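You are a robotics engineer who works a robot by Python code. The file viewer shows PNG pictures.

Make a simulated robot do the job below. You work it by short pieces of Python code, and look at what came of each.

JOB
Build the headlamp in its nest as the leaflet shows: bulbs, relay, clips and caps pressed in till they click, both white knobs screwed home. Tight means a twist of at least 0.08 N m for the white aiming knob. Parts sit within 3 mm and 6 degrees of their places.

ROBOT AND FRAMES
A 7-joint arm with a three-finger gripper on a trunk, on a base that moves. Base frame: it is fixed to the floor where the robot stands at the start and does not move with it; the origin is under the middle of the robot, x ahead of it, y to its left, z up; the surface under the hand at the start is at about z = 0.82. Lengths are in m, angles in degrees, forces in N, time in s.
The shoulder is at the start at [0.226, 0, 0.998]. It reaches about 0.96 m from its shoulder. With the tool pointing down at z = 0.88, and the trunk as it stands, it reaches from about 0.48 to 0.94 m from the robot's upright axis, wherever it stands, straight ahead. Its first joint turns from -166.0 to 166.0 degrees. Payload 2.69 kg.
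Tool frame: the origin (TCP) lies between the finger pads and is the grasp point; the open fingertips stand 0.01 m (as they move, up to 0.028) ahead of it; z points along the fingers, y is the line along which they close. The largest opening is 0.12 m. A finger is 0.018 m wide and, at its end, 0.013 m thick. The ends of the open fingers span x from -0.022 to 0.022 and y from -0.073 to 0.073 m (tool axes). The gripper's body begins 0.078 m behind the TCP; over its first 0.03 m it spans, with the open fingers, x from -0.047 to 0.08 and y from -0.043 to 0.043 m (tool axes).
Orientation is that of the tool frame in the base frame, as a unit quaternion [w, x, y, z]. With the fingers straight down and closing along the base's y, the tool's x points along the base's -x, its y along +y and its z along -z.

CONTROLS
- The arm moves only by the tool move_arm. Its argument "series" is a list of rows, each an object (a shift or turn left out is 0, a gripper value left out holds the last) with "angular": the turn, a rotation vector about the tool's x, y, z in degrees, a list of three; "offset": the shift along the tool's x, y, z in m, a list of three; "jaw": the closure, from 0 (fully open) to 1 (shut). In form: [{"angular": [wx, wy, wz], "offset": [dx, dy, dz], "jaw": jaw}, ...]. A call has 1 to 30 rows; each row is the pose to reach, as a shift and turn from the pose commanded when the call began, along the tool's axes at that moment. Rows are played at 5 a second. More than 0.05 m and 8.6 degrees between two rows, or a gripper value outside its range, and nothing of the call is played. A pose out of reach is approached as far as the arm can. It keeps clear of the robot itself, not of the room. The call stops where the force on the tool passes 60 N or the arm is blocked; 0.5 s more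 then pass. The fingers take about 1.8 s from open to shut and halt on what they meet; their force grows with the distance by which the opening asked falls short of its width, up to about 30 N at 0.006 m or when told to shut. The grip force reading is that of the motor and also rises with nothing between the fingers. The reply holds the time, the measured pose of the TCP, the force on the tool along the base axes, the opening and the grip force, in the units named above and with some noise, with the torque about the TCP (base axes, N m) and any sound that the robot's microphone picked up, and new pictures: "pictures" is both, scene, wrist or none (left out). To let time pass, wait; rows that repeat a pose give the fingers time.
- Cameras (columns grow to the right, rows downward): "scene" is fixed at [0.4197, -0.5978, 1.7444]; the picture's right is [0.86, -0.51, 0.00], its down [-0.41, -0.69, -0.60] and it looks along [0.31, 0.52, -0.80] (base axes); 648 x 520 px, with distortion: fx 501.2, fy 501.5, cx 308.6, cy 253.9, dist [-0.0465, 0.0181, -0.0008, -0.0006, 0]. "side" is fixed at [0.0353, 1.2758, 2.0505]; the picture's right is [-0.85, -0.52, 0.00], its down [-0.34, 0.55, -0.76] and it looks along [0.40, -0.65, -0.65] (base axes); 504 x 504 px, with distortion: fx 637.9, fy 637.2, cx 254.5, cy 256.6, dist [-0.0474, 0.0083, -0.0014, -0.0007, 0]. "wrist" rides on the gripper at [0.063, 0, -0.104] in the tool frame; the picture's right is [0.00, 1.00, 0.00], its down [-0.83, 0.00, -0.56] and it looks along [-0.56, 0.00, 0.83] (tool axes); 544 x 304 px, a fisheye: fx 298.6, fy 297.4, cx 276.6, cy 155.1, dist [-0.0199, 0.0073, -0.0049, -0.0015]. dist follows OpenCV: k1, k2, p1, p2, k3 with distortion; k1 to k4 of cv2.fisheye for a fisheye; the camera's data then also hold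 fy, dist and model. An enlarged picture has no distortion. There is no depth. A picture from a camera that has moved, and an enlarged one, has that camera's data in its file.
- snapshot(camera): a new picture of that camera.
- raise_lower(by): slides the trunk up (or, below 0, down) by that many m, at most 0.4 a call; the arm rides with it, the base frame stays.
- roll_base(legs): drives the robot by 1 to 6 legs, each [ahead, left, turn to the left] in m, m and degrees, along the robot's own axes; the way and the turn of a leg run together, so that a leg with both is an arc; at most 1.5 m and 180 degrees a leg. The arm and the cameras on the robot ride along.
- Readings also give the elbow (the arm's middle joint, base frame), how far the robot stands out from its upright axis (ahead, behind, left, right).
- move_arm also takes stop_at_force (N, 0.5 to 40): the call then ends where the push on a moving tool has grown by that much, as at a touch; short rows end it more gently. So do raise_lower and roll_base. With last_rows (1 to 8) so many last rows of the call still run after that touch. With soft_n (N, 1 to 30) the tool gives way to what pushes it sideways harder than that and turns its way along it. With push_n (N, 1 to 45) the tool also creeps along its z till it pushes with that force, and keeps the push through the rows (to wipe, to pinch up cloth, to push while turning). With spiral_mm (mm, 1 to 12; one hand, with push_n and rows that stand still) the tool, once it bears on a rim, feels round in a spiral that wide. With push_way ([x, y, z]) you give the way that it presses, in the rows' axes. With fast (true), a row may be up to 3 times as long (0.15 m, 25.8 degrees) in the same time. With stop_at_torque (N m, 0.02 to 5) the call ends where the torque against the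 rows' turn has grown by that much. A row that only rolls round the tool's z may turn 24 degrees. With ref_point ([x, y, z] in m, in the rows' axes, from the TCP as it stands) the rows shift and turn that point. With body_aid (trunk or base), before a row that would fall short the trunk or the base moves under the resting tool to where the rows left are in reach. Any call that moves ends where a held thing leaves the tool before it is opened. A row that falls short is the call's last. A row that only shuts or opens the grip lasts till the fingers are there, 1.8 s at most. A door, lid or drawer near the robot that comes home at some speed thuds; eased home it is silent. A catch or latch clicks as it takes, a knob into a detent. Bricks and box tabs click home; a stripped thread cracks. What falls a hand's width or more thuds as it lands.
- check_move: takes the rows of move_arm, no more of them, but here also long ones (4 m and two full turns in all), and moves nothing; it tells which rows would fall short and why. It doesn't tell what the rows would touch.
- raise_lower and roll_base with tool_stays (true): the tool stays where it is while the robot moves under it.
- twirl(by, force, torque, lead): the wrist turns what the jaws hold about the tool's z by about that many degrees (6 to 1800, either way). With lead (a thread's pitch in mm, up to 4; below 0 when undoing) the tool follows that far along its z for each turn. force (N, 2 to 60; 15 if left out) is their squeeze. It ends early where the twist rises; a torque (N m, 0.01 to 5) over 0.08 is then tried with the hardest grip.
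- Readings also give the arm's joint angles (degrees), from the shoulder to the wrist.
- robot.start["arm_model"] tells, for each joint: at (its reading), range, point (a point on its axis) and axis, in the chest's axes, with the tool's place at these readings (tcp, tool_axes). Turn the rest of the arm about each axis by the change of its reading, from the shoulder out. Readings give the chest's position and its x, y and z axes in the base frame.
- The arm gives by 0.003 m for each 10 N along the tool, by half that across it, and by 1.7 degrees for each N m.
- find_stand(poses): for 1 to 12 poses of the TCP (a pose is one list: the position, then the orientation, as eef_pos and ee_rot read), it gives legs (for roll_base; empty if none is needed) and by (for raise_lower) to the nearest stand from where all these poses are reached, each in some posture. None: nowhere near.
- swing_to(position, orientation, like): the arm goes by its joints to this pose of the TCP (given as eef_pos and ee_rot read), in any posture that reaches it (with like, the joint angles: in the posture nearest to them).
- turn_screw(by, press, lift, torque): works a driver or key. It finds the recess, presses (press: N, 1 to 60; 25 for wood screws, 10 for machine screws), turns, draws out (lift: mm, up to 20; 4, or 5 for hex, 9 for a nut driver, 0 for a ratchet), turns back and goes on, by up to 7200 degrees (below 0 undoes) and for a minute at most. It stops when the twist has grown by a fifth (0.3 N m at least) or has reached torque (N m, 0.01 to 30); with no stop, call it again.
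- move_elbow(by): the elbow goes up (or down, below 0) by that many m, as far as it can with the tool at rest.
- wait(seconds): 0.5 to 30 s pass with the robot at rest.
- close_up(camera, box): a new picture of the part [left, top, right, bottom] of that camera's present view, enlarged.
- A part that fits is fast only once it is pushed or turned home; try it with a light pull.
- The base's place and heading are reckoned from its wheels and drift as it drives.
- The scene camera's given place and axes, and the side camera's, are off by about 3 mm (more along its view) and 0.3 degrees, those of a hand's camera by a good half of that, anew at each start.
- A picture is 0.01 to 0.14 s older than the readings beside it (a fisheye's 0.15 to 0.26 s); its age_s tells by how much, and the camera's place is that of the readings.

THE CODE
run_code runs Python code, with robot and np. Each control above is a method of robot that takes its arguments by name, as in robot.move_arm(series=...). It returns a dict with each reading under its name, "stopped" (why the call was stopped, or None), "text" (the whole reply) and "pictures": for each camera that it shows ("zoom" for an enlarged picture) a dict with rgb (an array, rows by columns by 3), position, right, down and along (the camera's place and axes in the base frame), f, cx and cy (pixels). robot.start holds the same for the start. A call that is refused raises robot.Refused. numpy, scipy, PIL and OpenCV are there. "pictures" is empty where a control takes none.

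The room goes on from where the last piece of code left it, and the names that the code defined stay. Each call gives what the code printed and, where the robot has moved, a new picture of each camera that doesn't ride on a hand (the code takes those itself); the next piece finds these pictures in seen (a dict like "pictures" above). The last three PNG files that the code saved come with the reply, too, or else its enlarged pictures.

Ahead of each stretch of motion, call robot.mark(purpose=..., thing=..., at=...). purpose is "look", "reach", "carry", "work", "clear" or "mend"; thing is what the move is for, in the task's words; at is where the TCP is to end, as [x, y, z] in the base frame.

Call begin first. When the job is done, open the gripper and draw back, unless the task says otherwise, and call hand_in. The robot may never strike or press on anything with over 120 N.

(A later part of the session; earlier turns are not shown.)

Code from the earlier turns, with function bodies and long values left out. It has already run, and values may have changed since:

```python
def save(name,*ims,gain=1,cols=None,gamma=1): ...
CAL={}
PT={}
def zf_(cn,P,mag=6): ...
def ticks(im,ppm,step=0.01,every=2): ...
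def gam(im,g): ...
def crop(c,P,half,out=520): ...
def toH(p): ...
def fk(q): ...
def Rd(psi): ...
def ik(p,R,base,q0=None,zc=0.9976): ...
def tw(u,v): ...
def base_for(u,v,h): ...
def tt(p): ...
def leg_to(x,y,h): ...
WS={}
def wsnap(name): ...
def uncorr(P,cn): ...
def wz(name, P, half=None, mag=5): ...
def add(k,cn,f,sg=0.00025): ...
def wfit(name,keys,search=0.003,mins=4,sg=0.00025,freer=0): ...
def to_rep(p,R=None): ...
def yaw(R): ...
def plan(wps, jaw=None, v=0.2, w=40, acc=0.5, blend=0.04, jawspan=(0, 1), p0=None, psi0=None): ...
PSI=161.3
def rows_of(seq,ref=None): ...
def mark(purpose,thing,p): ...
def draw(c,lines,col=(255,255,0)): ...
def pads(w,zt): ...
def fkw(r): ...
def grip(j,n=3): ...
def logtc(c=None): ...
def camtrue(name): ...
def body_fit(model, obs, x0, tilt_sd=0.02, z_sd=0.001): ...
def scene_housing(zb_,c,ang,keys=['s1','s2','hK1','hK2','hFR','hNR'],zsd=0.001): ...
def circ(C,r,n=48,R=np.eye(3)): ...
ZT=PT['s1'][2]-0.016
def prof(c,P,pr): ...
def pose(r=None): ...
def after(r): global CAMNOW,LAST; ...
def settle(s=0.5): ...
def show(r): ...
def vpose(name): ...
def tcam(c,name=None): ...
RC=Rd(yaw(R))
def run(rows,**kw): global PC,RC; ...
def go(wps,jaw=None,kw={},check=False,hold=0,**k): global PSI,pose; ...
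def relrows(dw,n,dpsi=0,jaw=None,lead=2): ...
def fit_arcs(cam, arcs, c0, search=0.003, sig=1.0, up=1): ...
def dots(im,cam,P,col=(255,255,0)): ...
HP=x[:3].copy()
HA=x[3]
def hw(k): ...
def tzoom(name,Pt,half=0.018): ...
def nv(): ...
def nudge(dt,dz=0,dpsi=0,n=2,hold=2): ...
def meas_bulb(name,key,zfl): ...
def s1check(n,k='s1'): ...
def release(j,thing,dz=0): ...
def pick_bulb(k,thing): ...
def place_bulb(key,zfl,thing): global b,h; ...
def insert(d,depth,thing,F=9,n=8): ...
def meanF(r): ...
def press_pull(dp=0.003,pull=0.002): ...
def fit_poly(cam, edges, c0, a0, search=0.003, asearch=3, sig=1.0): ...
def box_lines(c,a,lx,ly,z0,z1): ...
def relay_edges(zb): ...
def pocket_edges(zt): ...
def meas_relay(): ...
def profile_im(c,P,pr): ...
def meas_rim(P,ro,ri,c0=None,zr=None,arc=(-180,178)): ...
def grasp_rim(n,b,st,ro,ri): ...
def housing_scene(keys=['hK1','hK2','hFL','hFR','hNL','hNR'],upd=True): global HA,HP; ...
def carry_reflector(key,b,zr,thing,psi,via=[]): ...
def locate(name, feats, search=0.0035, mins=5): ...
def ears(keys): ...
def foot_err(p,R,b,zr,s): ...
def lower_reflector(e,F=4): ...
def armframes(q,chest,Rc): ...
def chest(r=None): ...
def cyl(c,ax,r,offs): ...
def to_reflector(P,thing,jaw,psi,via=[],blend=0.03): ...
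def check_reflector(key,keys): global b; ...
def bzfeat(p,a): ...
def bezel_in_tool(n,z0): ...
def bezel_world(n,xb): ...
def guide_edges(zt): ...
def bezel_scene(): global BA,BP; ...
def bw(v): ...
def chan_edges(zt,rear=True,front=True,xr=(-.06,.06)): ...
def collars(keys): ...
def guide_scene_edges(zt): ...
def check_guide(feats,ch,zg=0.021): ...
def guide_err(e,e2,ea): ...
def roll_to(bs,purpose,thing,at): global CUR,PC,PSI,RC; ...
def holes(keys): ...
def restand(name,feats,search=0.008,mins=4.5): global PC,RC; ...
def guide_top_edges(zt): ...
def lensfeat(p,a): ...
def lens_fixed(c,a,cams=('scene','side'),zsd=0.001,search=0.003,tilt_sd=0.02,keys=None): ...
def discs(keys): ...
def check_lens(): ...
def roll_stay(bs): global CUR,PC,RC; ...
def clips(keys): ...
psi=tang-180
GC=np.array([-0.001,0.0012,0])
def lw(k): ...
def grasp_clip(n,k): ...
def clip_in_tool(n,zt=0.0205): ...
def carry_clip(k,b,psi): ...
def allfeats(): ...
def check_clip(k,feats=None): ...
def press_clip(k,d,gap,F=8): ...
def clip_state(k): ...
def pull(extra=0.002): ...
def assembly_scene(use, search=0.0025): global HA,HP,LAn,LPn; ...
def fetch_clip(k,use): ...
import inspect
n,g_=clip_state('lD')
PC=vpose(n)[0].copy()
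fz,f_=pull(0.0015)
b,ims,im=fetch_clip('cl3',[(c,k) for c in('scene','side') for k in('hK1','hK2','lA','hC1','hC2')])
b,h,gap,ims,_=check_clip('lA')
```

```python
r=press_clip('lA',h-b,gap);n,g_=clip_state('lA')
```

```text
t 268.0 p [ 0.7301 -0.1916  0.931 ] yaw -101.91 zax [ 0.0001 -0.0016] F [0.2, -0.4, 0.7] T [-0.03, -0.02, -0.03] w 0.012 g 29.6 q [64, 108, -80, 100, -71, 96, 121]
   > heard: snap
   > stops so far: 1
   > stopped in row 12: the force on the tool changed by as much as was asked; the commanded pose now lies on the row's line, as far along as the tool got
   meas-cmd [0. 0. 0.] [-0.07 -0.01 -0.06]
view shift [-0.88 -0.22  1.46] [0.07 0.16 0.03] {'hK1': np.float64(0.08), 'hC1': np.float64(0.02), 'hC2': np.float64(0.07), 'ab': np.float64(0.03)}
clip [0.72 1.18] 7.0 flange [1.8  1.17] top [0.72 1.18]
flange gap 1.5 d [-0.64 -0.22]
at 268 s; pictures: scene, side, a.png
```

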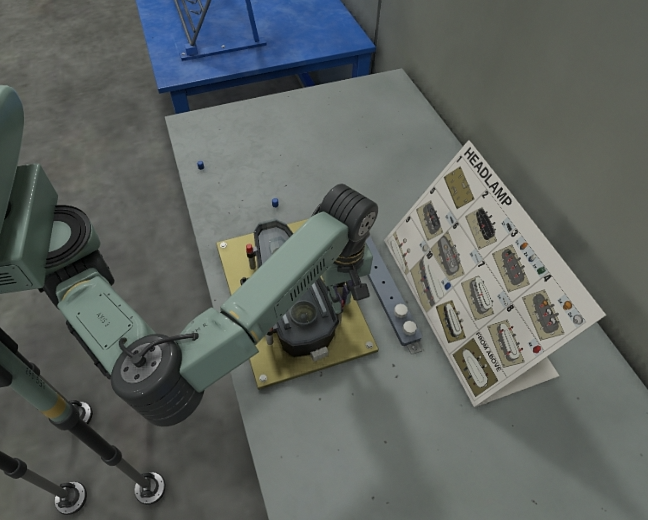

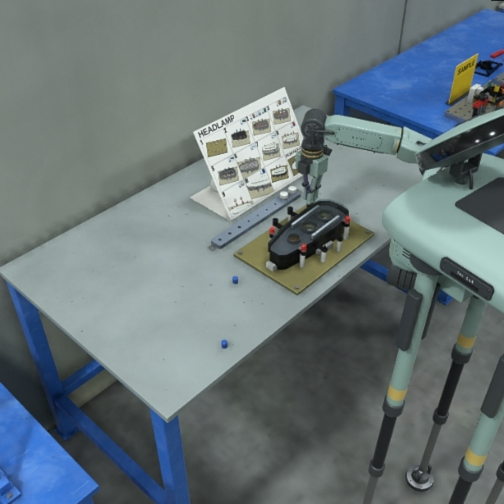

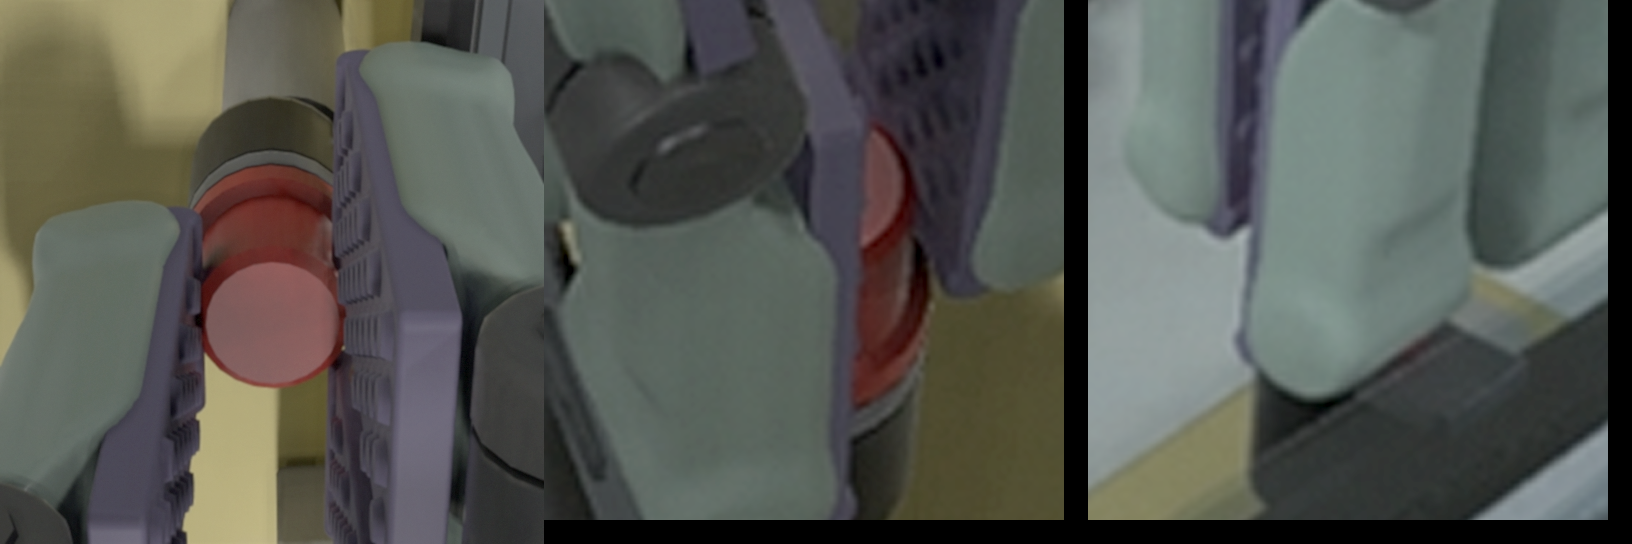

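```python
print(PC,vpose(n)[0])
fz,f_=pull(0.002);print(fz,f_)
```

```text
[ 0.73008448 -0.19161946  0.93100413] [ 0.72918977 -0.19183563  0.93245819]
t 268.8 p [ 0.7312 -0.1895  0.9319] yaw -101.90 zax [-0.0036 -0.0029] F [-1.5, -0.2, -5.5] T [0.0, 0.0, -0.03] w 0.012 g 30.0 q [64, 108, -80, 100, -71, 96, 121]
   > mean force: [-1.23, -0.65, -3.86]
   > stops so far: 1
   meas-cmd [ 1.1  2.1 -1.4] [-0.14  0.2  -0.04]
-3.86 0.00228
at 269 s; pictures: scene, side
```

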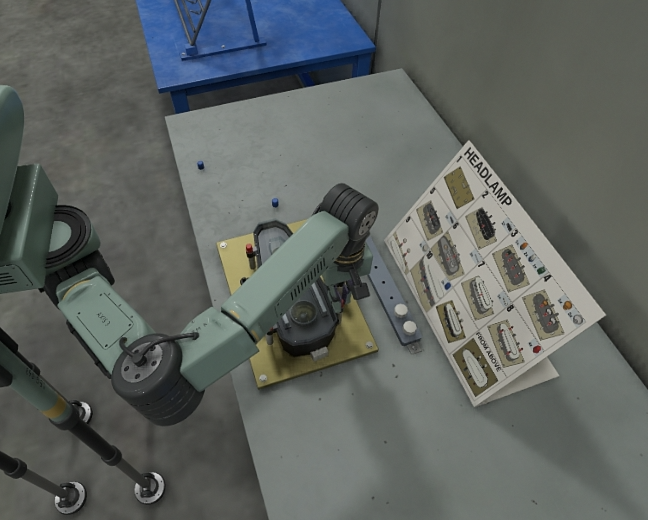

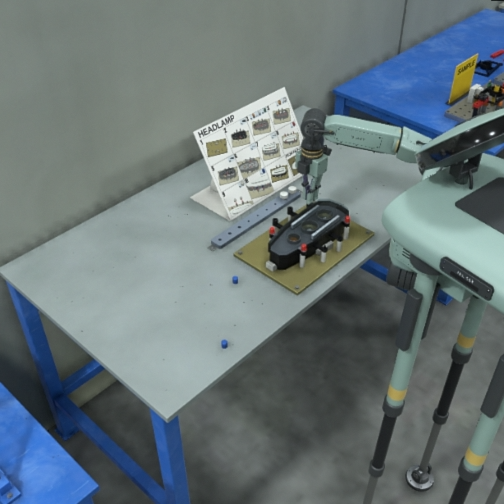

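```python
m=(PT['kn0']+PT['kn1'])/2;m[2]=ZT+0.025
z1=zf_('scene',m);z2=zf_('side',m)
z3=robot.close_up(camera='scene',box=[420,280,540,400])['pictures']['zoom']
save('a.png',z1['rgb'],z2['rgb'],z3['rgb'],cols=3)
```

```text
at 269 s; pictures: a.png
```

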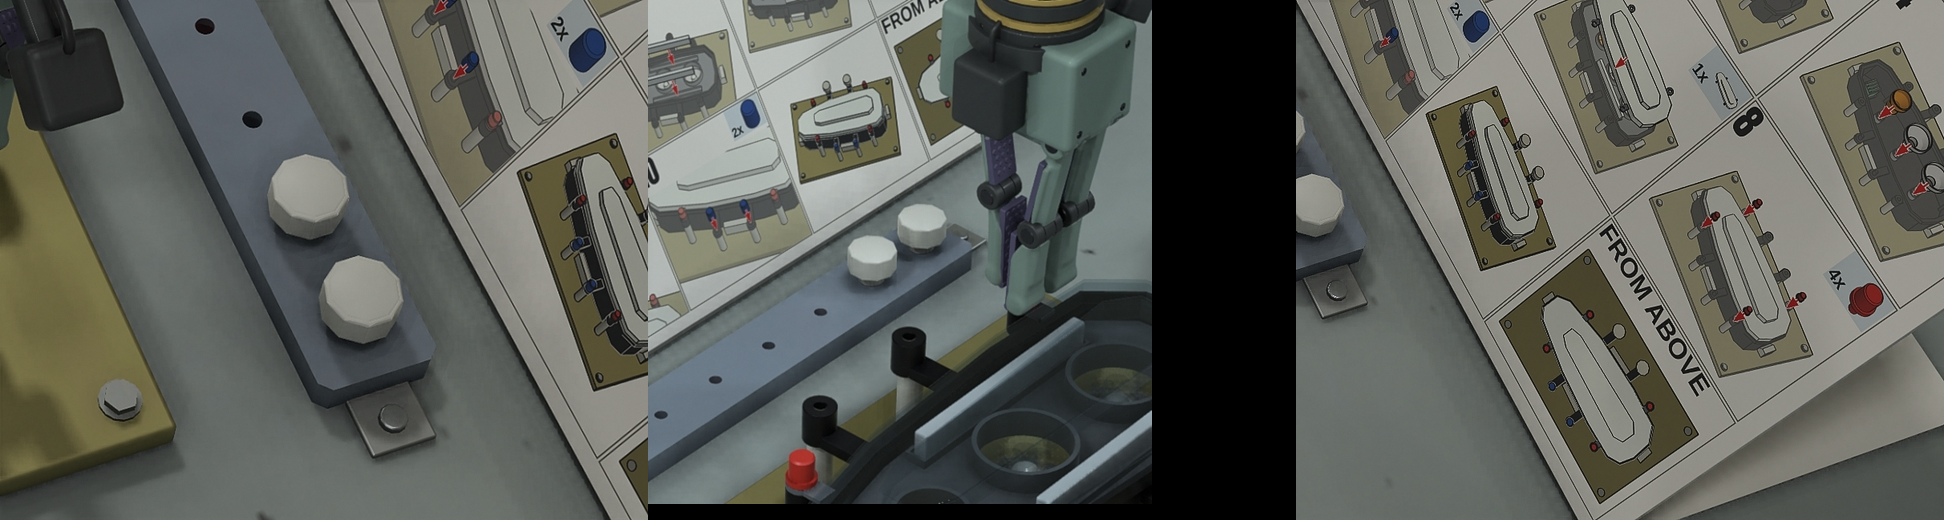

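```python
z1=robot.close_up(camera='side',box=[215,175,265,225])['pictures']['zoom']
z2=robot.close_up(camera='scene',box=[380,215,440,275])['pictures']['zoom']
z3=crop(zf_('side',m),m,70)
save('a.png',z1['rgb'],z2['rgb'],z3['rgb'],cols=3)
```

```text
at 269 s; pictures: a.png
```

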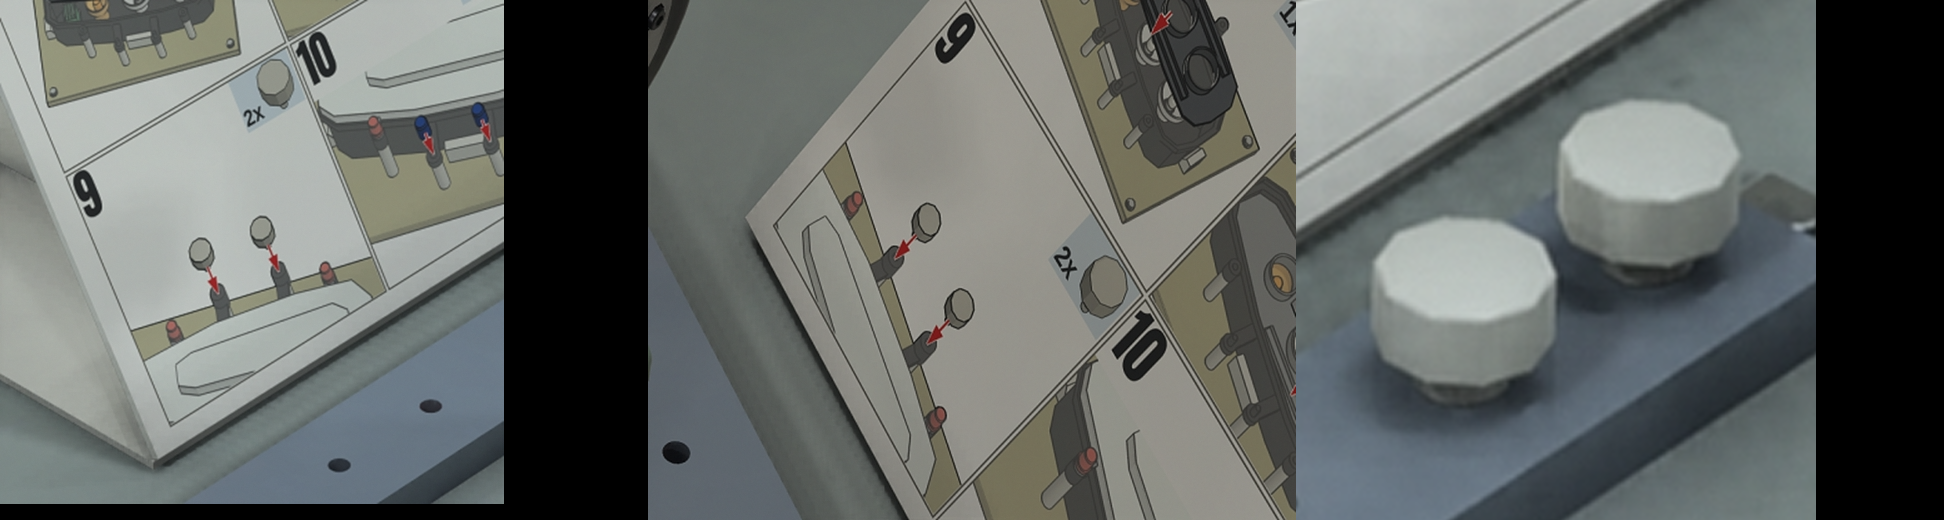

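```python
def gon(r,z,ks=range(10),sign=0):
    E=[]
    for i in ks:
        a0,a1,am=np.radians([36*i-18,36*i+18,36*i])
        E.append(([r*np.cos(a0),r*np.sin(a0),z],[r*np.cos(a1),r*np.sin(a1),z],[np.cos(am),np.sin(am),0],sign))
    return E
ims=[];KA={}
for k in('kn0','kn1'):
    z=zf_('scene',PT[k]);best=None
    for r_ in(0.0125,0.013,0.0135):
        o=fit_poly(z,gon(r_,PT[k][2]),PT[k],0,search=0.0015,asearch=18)
        print(k,r_,o[0].round(4),round(o[1],1),round(o[2],2))
        if best is None or o[2]>best[2]:best=o
    KA[k]=best[1]
    c=crop(z,PT[k],60);ims.append(dots(c['rgb'],c,best[3]))
    c=crop(zf_('side',PT[k]),PT[k]-[0,0,0.008],45)
    t=np.radians(np.arange(0,360,6));cir=lambda r,z:np.c_[best[0][0]+r*np.cos(t),best[0][1]+r*np.sin(t),0*t+z]
    ims.append(dots(c['rgb'],c,np.vstack([best[3],cir(0.014,PT[k][2]-0.014),cir(0.008,ZT+0.014)])))
save('a.png',*ims,cols=4);print(KA,hw('hK1'),hw('hK2'),hw('hC1'),hw('hC2'))
```

```text
kn0 0.0125 [ 0.8468 -0.2431] 7.1 3.79
kn0 0.013 [ 0.8463 -0.2438] 6.9 5.56
kn0 0.0135 [ 0.8461 -0.244 ] 5.7 6.32
kn1 0.0125 [ 0.837  -0.2841] 8.7 4.17
kn1 0.013 [ 0.8378 -0.2848] 6.7 5.85
kn1 0.0135 [ 0.8376 -0.2851] 6.3 6.68
{'kn0': np.float64(5.719347562153529), 'kn1': np.float64(6.300469447214866)} [ 0.77604453 -0.06348971  0.89263822] [ 0.76582123 -0.1379995   0.89260542] [ 0.59538374 -0.03383668  0.87745117] [ 0.57824344 -0.10182352  0.87745117]
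at 269 s; pictures: none, as the robot has not moved
```

```python
save('b.png',*ims,cols=2)
```

```text
at 269 s; pictures: b.png
```

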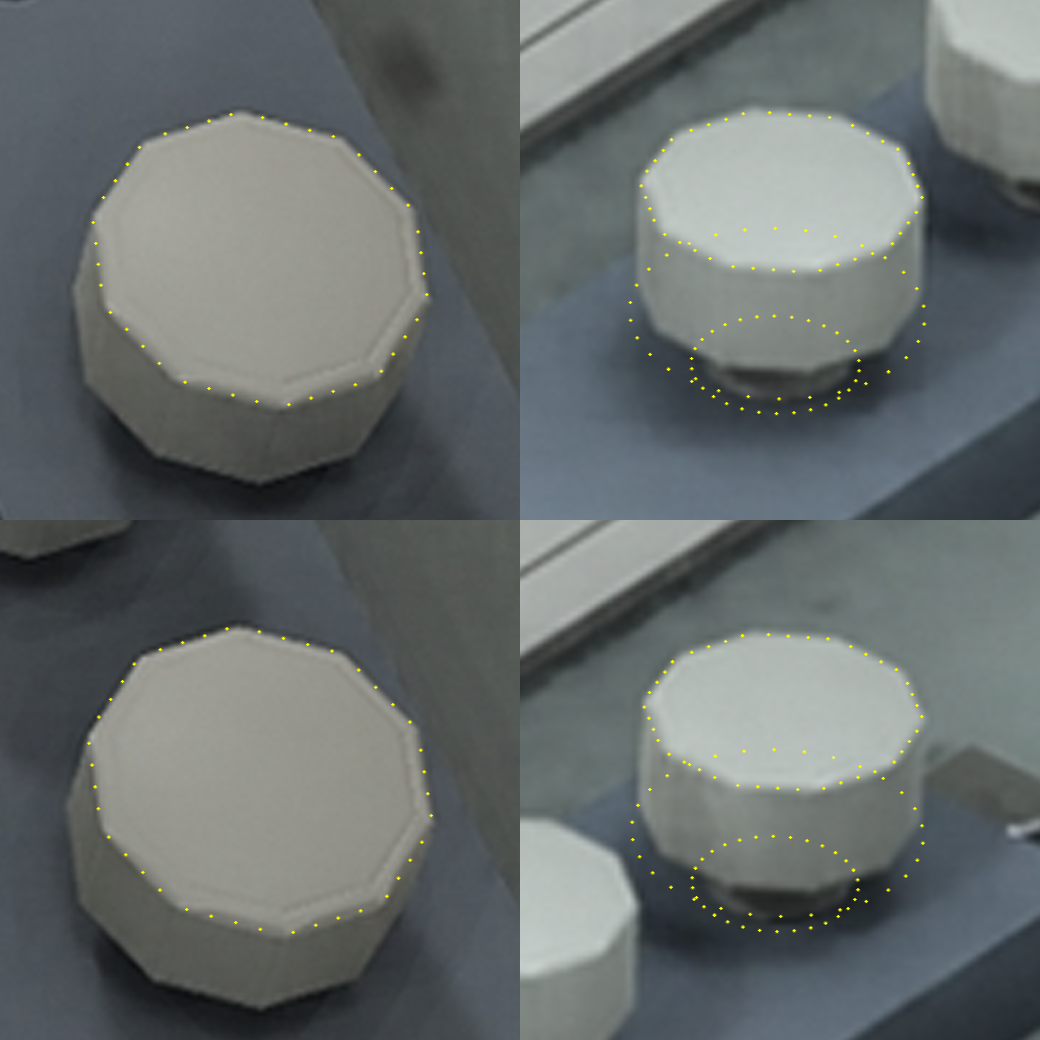

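```python
release(0.83,'clip',0.0015)
k='kn1';psk=-84.0;KZ=0.019
PT['kn0'][:2]=[0.8461,-0.2440];PT['kn1'][:2]=[0.8376,-0.2851]
tg_=np.r_[PT[k][:2],PT[k][2]+0.034]-Rd(psk)@GC
mark('reach','white knob',np.r_[tg_[:2],PT[k][2]+KZ])
r=go([(np.r_[PC[:2],0.962],PSI),(np.r_[tg_[:2],0.95],psk),(tg_,psk)],jaw=0.68,jawspan=(0.3,0.7),blend=0.03,hold=2,check=True);assert r is not None
ims0=assembly_scene([(c,k_) for c in('scene','side') for k_ in('hK1','hK2','hC1','hC2')])
n=nv();hs=[('h%d'%j,np.r_[PT['cl%d'%j][:2],ZT+0.014],[(0.0033,-1)]) for j in range(4)]
ims=locate(n,holes(['ab'])+hs+ears(['hK1','hK2']),mins=4.3,search=0.004)
def knob_in_tool(n,zt,a0=0,asr=18,c0=None,search=0.004):
    z=tzoom(n,[0,0.001,zt+0.003],0.024)
    b,a,s,A=fit_poly(z,gon(0.0135,zt+0.0004),GC if c0 is None else c0,a0,search=search,asearch=asr)
    print('knob',(b*1000).round(2),'ang',round(a,1),'score',round(s,1));return b,a,dots(z['rgb'],z,A)
p,R=vpose(n);st=R.T@(PT[k]-p);print('pred',(st*1000).round(2))
b,a,im=knob_in_tool(n,st[2])
save('a.png',WS[n]['rgb'],im,cols=2);save('b.png',*ims,cols=4)
```

```text
t 269.5 p [ 0.7314 -0.1895  0.9322] yaw -101.90 zax [-0.0031 -0.0028] F [-0.9, -0.7, -0.3] T [0.03, 0.04, 0.03] w 0.0211 g 0.0 q [64, 108, -80, 100, -71, 96, 121]
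   > stops so far: 1
   meas-cmd [1.1 1.7 0.7] [-0.11  0.14 -0.04]
10 every row is in reach
t 271.6 p [ 0.8392 -0.2851  0.8889] yaw -83.98 zax [0.0023 0.0011] F [-0.2, 0.0, 0.5] T [0.02, 0.02, -0.01] w 0.0385 g 0.1 q [47, 102, -88, 66, -80, 96, 84]
   > mean force: [-0.13, 0.02, -0.02]
   > stops so far: 1
   meas-cmd [0.3 0.8 0.4] [ 0.06 -0.13  0.02]
housing [ 0.6737 -0.0909] 79.35 moved [-0.14  0.75] 0.23 {'hK10': 0.15, 'hC11': 0.06, 'hC22': 0.2, 'hK13': 0.09, 'hK24': 0.15}
view shift [ 0.33 -0.1   0.64] [ 0.12 -0.03  0.02] {'h0': np.float64(0.06), 'h1': np.float64(0.02), 'h2': np.float64(0.02), 'h3': np.float64(0.05)}
pred [-0.24  2.03 35.07]
knob [-0.6   2.08] ang -17.3 score 5.1
at 272 s; pictures: scene, side, a.png, b.png
```

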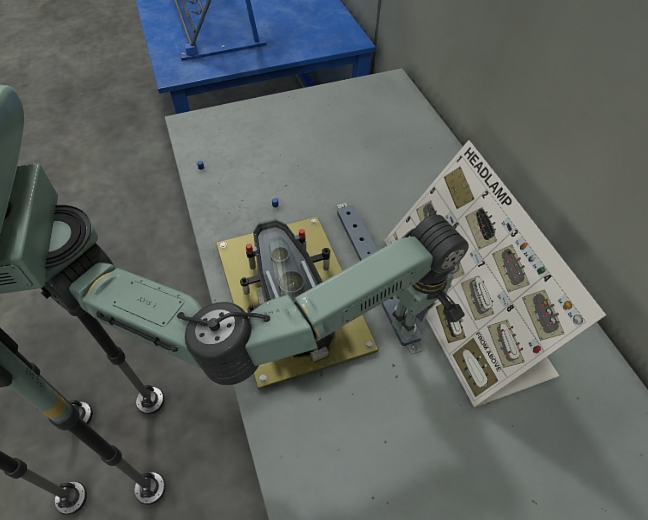

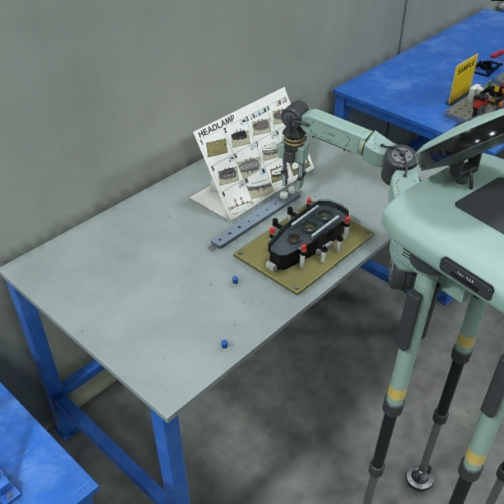

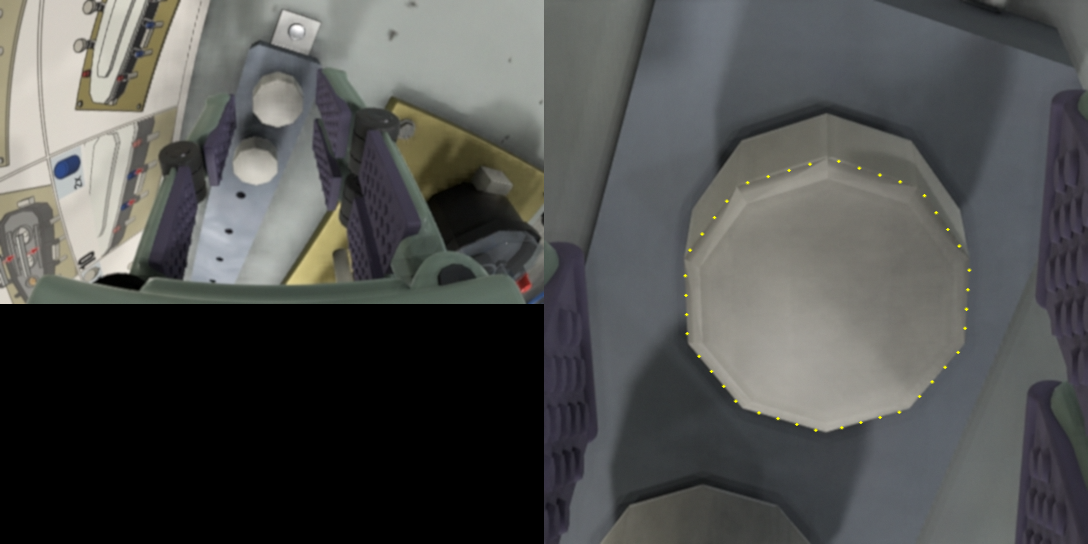

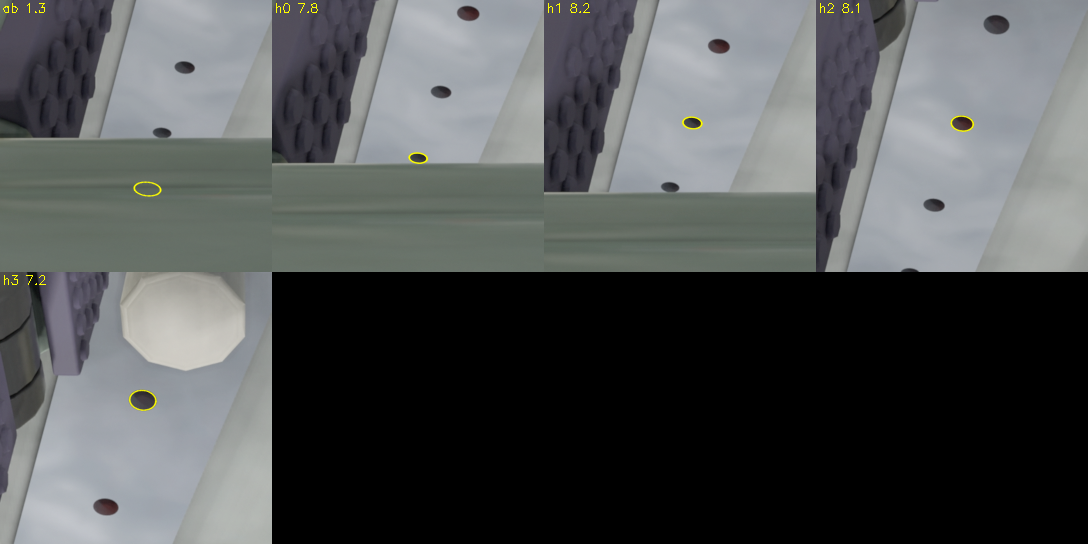

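```python
dw=R@np.r_[(b-GC[:2])*0.8,0];dw[2]=-(st[2]-KZ)
run(relrows(dw,4));grip(1.0)
n=nv();ims=locate(n,hs,mins=4.3,search=0.004)
p,R=vpose(n);st=R.T@(PT[k]-p);print('pred',(st*1000).round(2))
b,a,im=knob_in_tool(n,st[2],a0=-18,asr=8)
save('a.png',im,crop(zf_('side',PT[k]),PT[k],70)['rgb'],crop(zf_('scene',PT[k]),PT[k],90)['rgb'],cols=3)
```

```text
t 272.8 p [ 0.8388 -0.2852  0.8724] yaw -84.04 zax [0.0018 0.0034] F [0.4, 0.9, 0.4] T [-0.01, -0.02, -0.01] w 0.0385 g 0.1 q [47, 101, -89, 67, -80, 95, 84]
   > stops so far: 1
   meas-cmd [ 0.5  1.  -0. ] [ 0.19 -0.08 -0.04]
t 274.2 p [ 0.8388 -0.2853  0.8724] yaw -84.04 zax [0.0018 0.0034] F [-0.6, -0.4, -0.3] T [-0.01, -0.03, -0.04] w 0.0257 g 29.9 q [47, 101, -89, 67, -80, 95, 84]
   > mean force: [0.01, -0.06, 0.0]
   > stops so far: 1
   meas-cmd [ 0.4  0.7 -0. ] [ 0.16 -0.07 -0.04]
view shift [-0.85  0.09  0.64] [ 0.1  -0.01  0.06] {'h1': np.float64(0.07), 'h2': np.float64(0.03), 'h3': np.float64(0.08)}
pred [-0.03  0.41 18.62]
knob [-0.57  0.66] ang -17.9 score 5.0
at 274 s; pictures: scene, side, a.png
```

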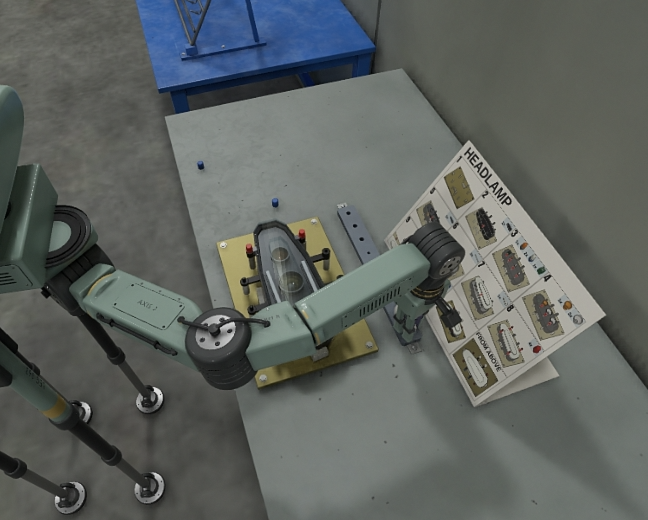

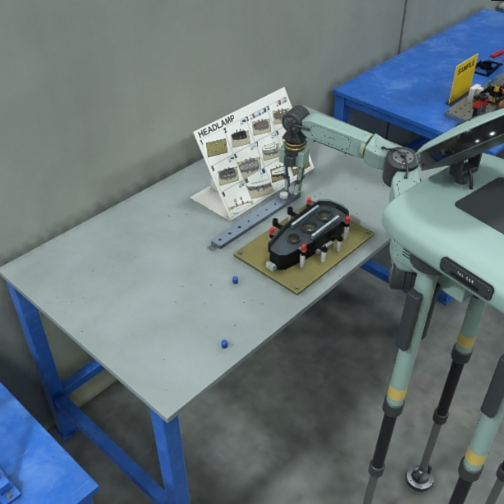

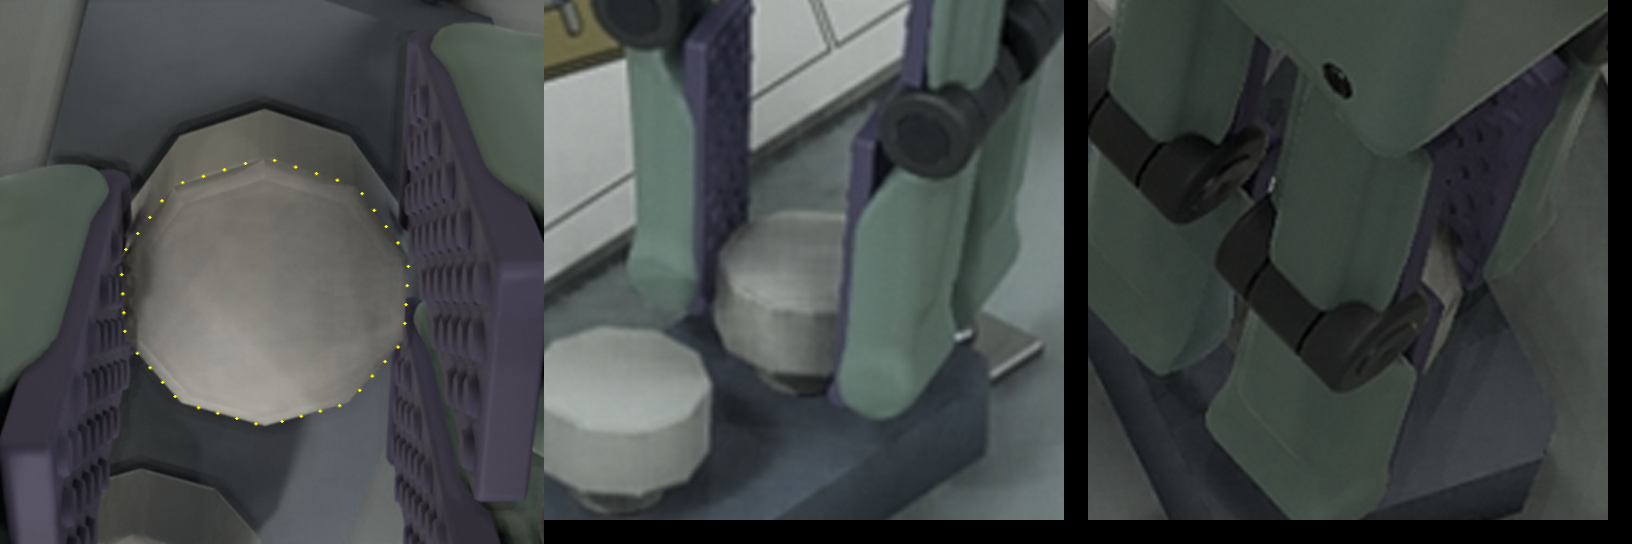

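```python
KT=st[2];ps2=-12.0
h_=hw('hK2');tg_=np.r_[h_[:2],h_[2]+KT+0.020+0.020]-Rd(ps2)@np.r_[b,0]
mark('carry','white knob',np.r_[tg_[:2],h_[2]+KT+0.028])
r=go([(np.r_[PC[:2],0.905],PSI),(np.r_[PC[:2]+[-0.006,0.012],0.955],PSI+20),(np.r_[tg_[:2],0.968],ps2),(tg_,ps2)],blend=0.02,hold=3,acc=0.35,check=True);assert r is not None
n=nv();b,a,im=knob_in_tool(n,KT,a0=-18,asr=8)
p,R=vpose(n);st=R.T@(h_-p);print('pred',(st*1000).round(2))
z=tzoom(n,[0,0.001,0.05],0.03)
save('a.png',gam(z['rgb'],.7),gam(crop(zf_('side',h_),h_+[0,0,0.012],55)['rgb'],.7),gam(crop(zf_('scene',h_),h_+[0,0,0.012],70)['rgb'],.7),cols=3);save('b.png',WS[n]['rgb'])
```

```text
16 every row is in reach
t 277.5 p [ 0.7654 -0.1355  0.9507] yaw -11.86 zax [ 0.0018 -0.0024] F [-0.4, -0.3, -1.0] T [0.01, 0.0, -0.01] w 0.0257 g 30.0 q [55, 107, -77, 98, -72, 100, 38]
   > mean force: [0.41, 0.29, -0.39]
   > stops so far: 1
   meas-cmd [-1.1  0.9 -0.6] [-0.14 -0.1   0.14]
knob [-0.67  0.7 ] ang -18.5 score 5.8
pred [ 0.58  1.17 58.06]
at 278 s; pictures: scene, side, a.png, b.png
```

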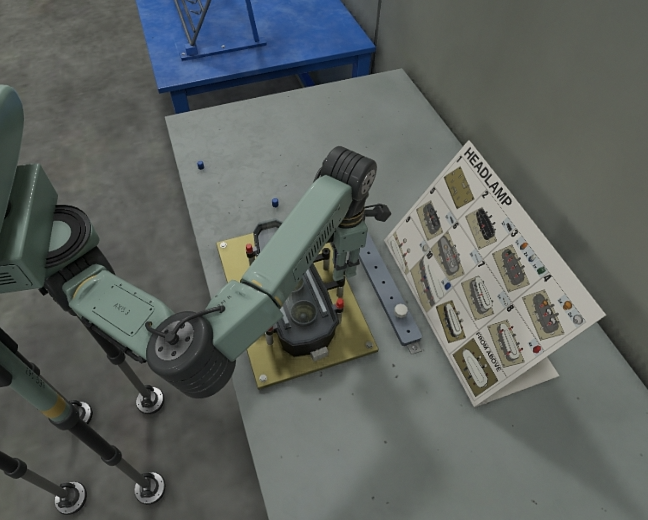

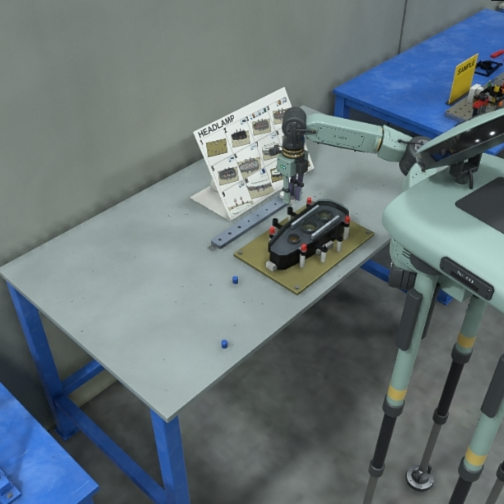

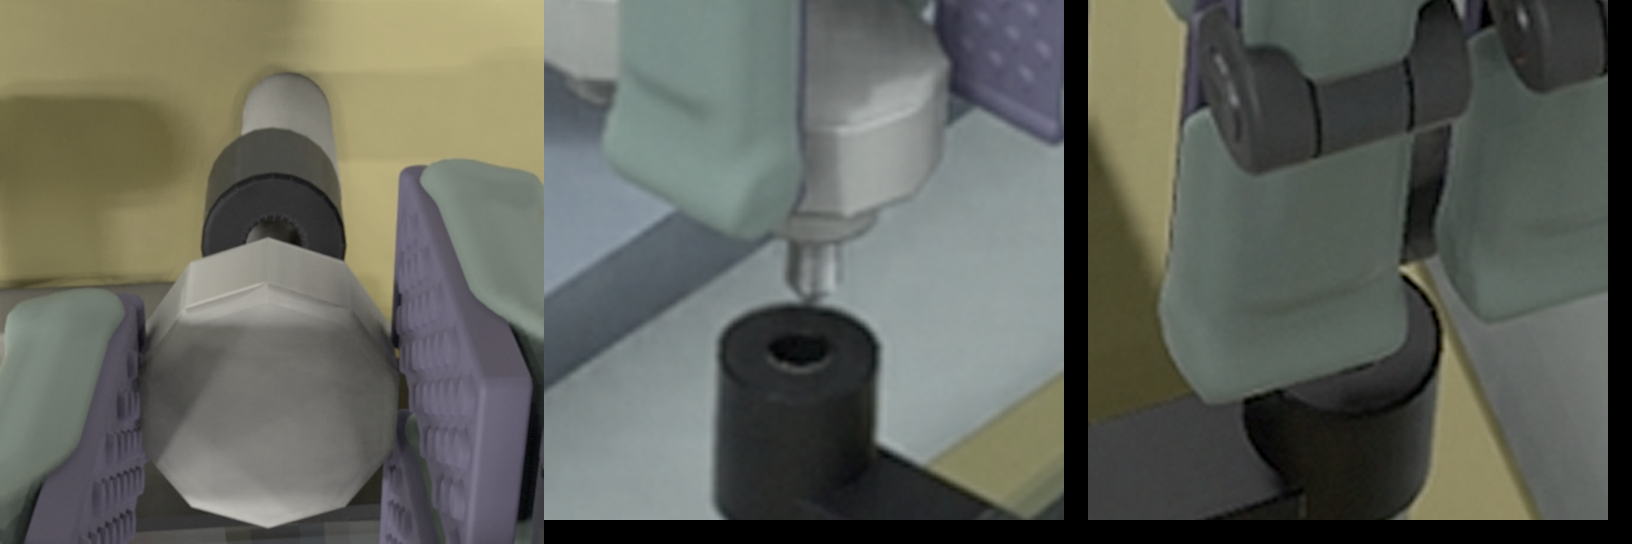

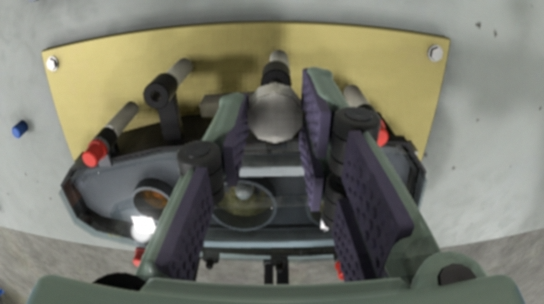

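```python
def topclip(keys): return [(k,lw(k)+[0,0,0.015],[(0.0055,0)]) for k in keys]
ims=locate(n,ears(['hK1'])+topclip(['lC']),mins=4.5,search=0.004)
p,R=vpose(n);st=R.T@(h_-p);print('pred',(st*1000).round(2))
z=tzoom(n,[0,0.001,0.055],0.02)
h,sh,A=fit_arcs(z,[(0.0089,st[2],-95,95,0),(0.0089,st[2]+0.018,-60,60,0),(0.0034,st[2],-70,70,0)],st,0.003)
print('ear',(h*1000).round(2),sh,'d',((h-b)*1000).round(2))
c=crop(zf_('side',h_),h_+[0,0,0.010],36)
t=np.radians(np.arange(0,360,10));cir=lambda C,r:np.c_[C[0]+r*np.cos(t),C[1]+r*np.sin(t),0*t+C[2]]
kc=lambda zt:p+R@np.r_[b,zt]
save('a.png',dots(gam(z['rgb'],.7),z,A),dots(gam(c['rgb'],.7),c,np.vstack([cir(h_,0.0034),cir(h_,0.0089),cir(kc(KT+0.020),0.006),cir(kc(KT+0.030),0.003)])),*ims,cols=2)
```

```text
view shift [-1.35  1.74 -0.11] [-0.03  0.03 -0.08] {'hK1': np.float64(0.18), 'lC': np.float64(0.15)}
pred [ 2.29  2.55 57.96]
ear [2.11 1.27] 6.142321812355928 d [2.78 0.57]
at 278 s; pictures: a.png
```

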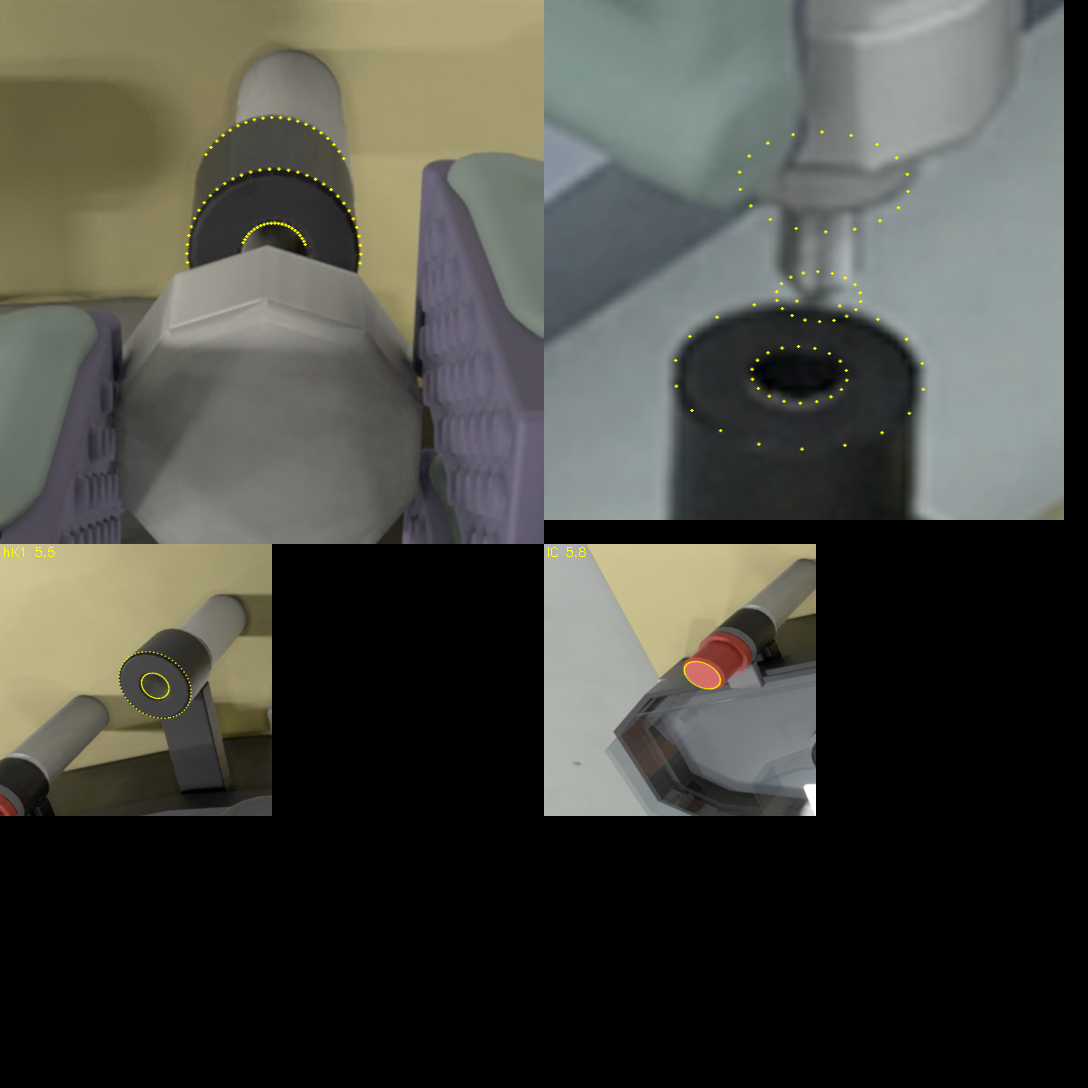

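```python
src=inspect.getsource(locate)
src=src.replace("def locate(","def locate2(").replace("max(r for r,s in rs)","max(a[0] for a in rs)").replace("[(r,P[2],-180,177,s) for r,s in rs]","[(a[0],P[2]+(a[4] if len(a)>4 else 0),a[2] if len(a)>2 else -180,a[3] if len(a)>2 else 177,a[1]) for a in rs]")
exec(src)
def earpart(k,ps): return [(k,hw(k),[(0.0089,0,ps-95,ps+95),(0.0034,0,ps-70,ps+70),(0.0089,0,ps-60,ps+60,-0.018)])]
CAL[('n',n)]=np.zeros(6)
ims=locate2(n,ears(['hK1'])+topclip(['lC'])+earpart('hK2',ps2),mins=4.5,search=0.004)
p,R=vpose(n);st=R.T@(h_-p);print('pred',(st*1000).round(2))
z=tzoom(n,[0,0.001,0.055],0.02)
h,sh,A=fit_arcs(z,[(0.0089,st[2],-95,95,0),(0.0089,st[2]+0.018,-60,60,0),(0.0034,st[2],-70,70,0)],st,0.003)
print('ear',(h*1000).round(2),sh,'d',((h-b)*1000).round(2))
save('a.png',dots(gam(c['rgb'],.7),c,np.vstack([cir(h_,0.0034),cir(h_,0.0089),cir(kc(KT+0.018),0.006),cir(kc(KT+0.027),0.003)])),dots(gam(z['rgb'],.7),z,A),cols=2)
```

```text
view shift [-0.97  0.66  1.2 ] [-0.05  0.   -0.12] {'hK1': np.float64(0.48), 'lC': np.float64(0.27), 'hK2': np.float64(0.25)}
pred [ 1.66  1.55 59.26]
ear [1.76 1.29] 6.183924521163506 d [2.42 0.59]
at 278 s; pictures: a.png
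```

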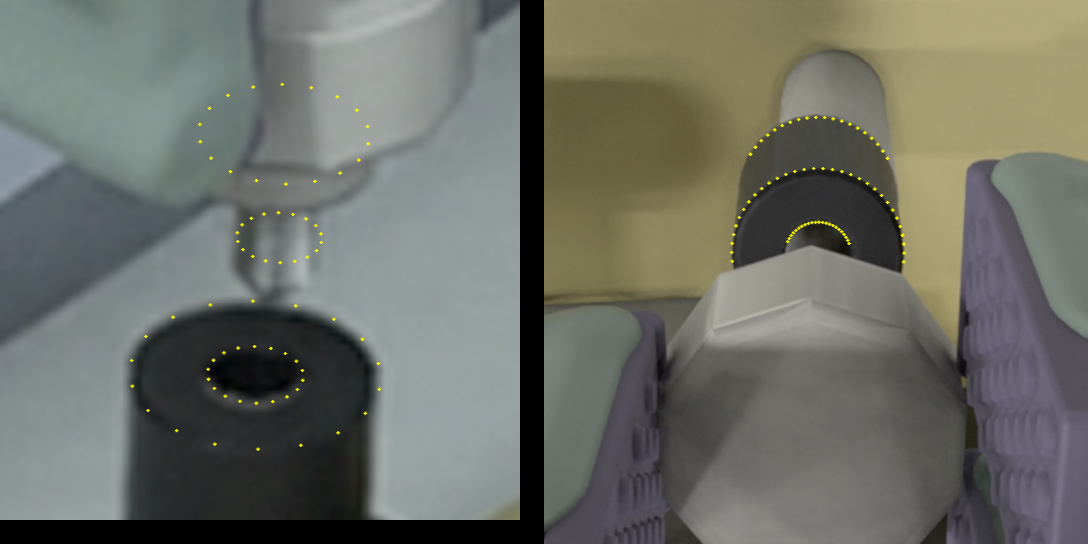

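```python
def set_knob(d,gap,F=3.5):
    p,R=pose();dl=R@np.r_[d*0.9,0];dl[2]=0;mark('work','white knob',p+dl-[0,0,gap])
    rows=relrows(dl+[0,0,-0.003],3,lead=1);base_=np.array(rows[-1]['offset']);m=8
    rows+=[dict(offset=[float(x) for x in base_+RC.T@[0,0,-(gap-0.003)*i/m]]) for i in range(1,m+1)]
    return run(rows,stop_at_force=F)
def knob_state(key,ps=None,show_=True):
    global n
    n=nv();ps=yaw(pose()[1]) if ps is None else ps
    other='hK1' if key=='hK2' else 'hK2'
    ims=locate2(n,(ears([other]) if FREE[other] else [])+topclip(['lA','lB','lC','lD']),mins=5.0,search=0.004)
    p,R=vpose(n);st=R.T@(hw(key)-p);print('ear in tool',(st*1000).round(2),'collar gap',round((st[2]-KT-0.020)*1000,1))
    h_=hw(key)
    save('a.png',gam(tzoom(n,[0,0.001,0.03],0.028)['rgb'],.7),gam(crop(zf_('side',h_),h_+[0,0,0.010],45)['rgb'],.7),gam(crop(zf_('scene',h_),h_+[0,0,0.010],70)['rgb'],.7),cols=3)
    return st
FREE={'hK1':True,'hK2':True}
r=set_knob(np.array([0.0023,0.0006]),st[2]-KT-0.020)
st=knob_state('hK2')
```

```text
t 280.3 p [ 0.7679 -0.1364  0.9354] yaw -11.84 zax [-0.0006 -0.0014] F [1.1, 0.1, -0.1] T [0.06, 0.04, 0.02] w 0.0257 g 30.5 q [55, 106, -78, 98, -73, 99, 38]
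   > stops so far: 1
   > stopped in row 11: the force on the tool changed by as much as was asked; the commanded pose now lies on the row's line, as far along as the tool got
   meas-cmd [0. 0. 0.] [-0.06  0.05  0.14]
view shift [-1.67  1.42 -0.66] [-0.1   0.02 -0.08] {'hK1': np.float64(0.22), 'lC': np.float64(0.2)}
ear in tool [ 0.07  1.76 42.16] collar gap 3.5
at 280 s; pictures: scene, side, a.png
```

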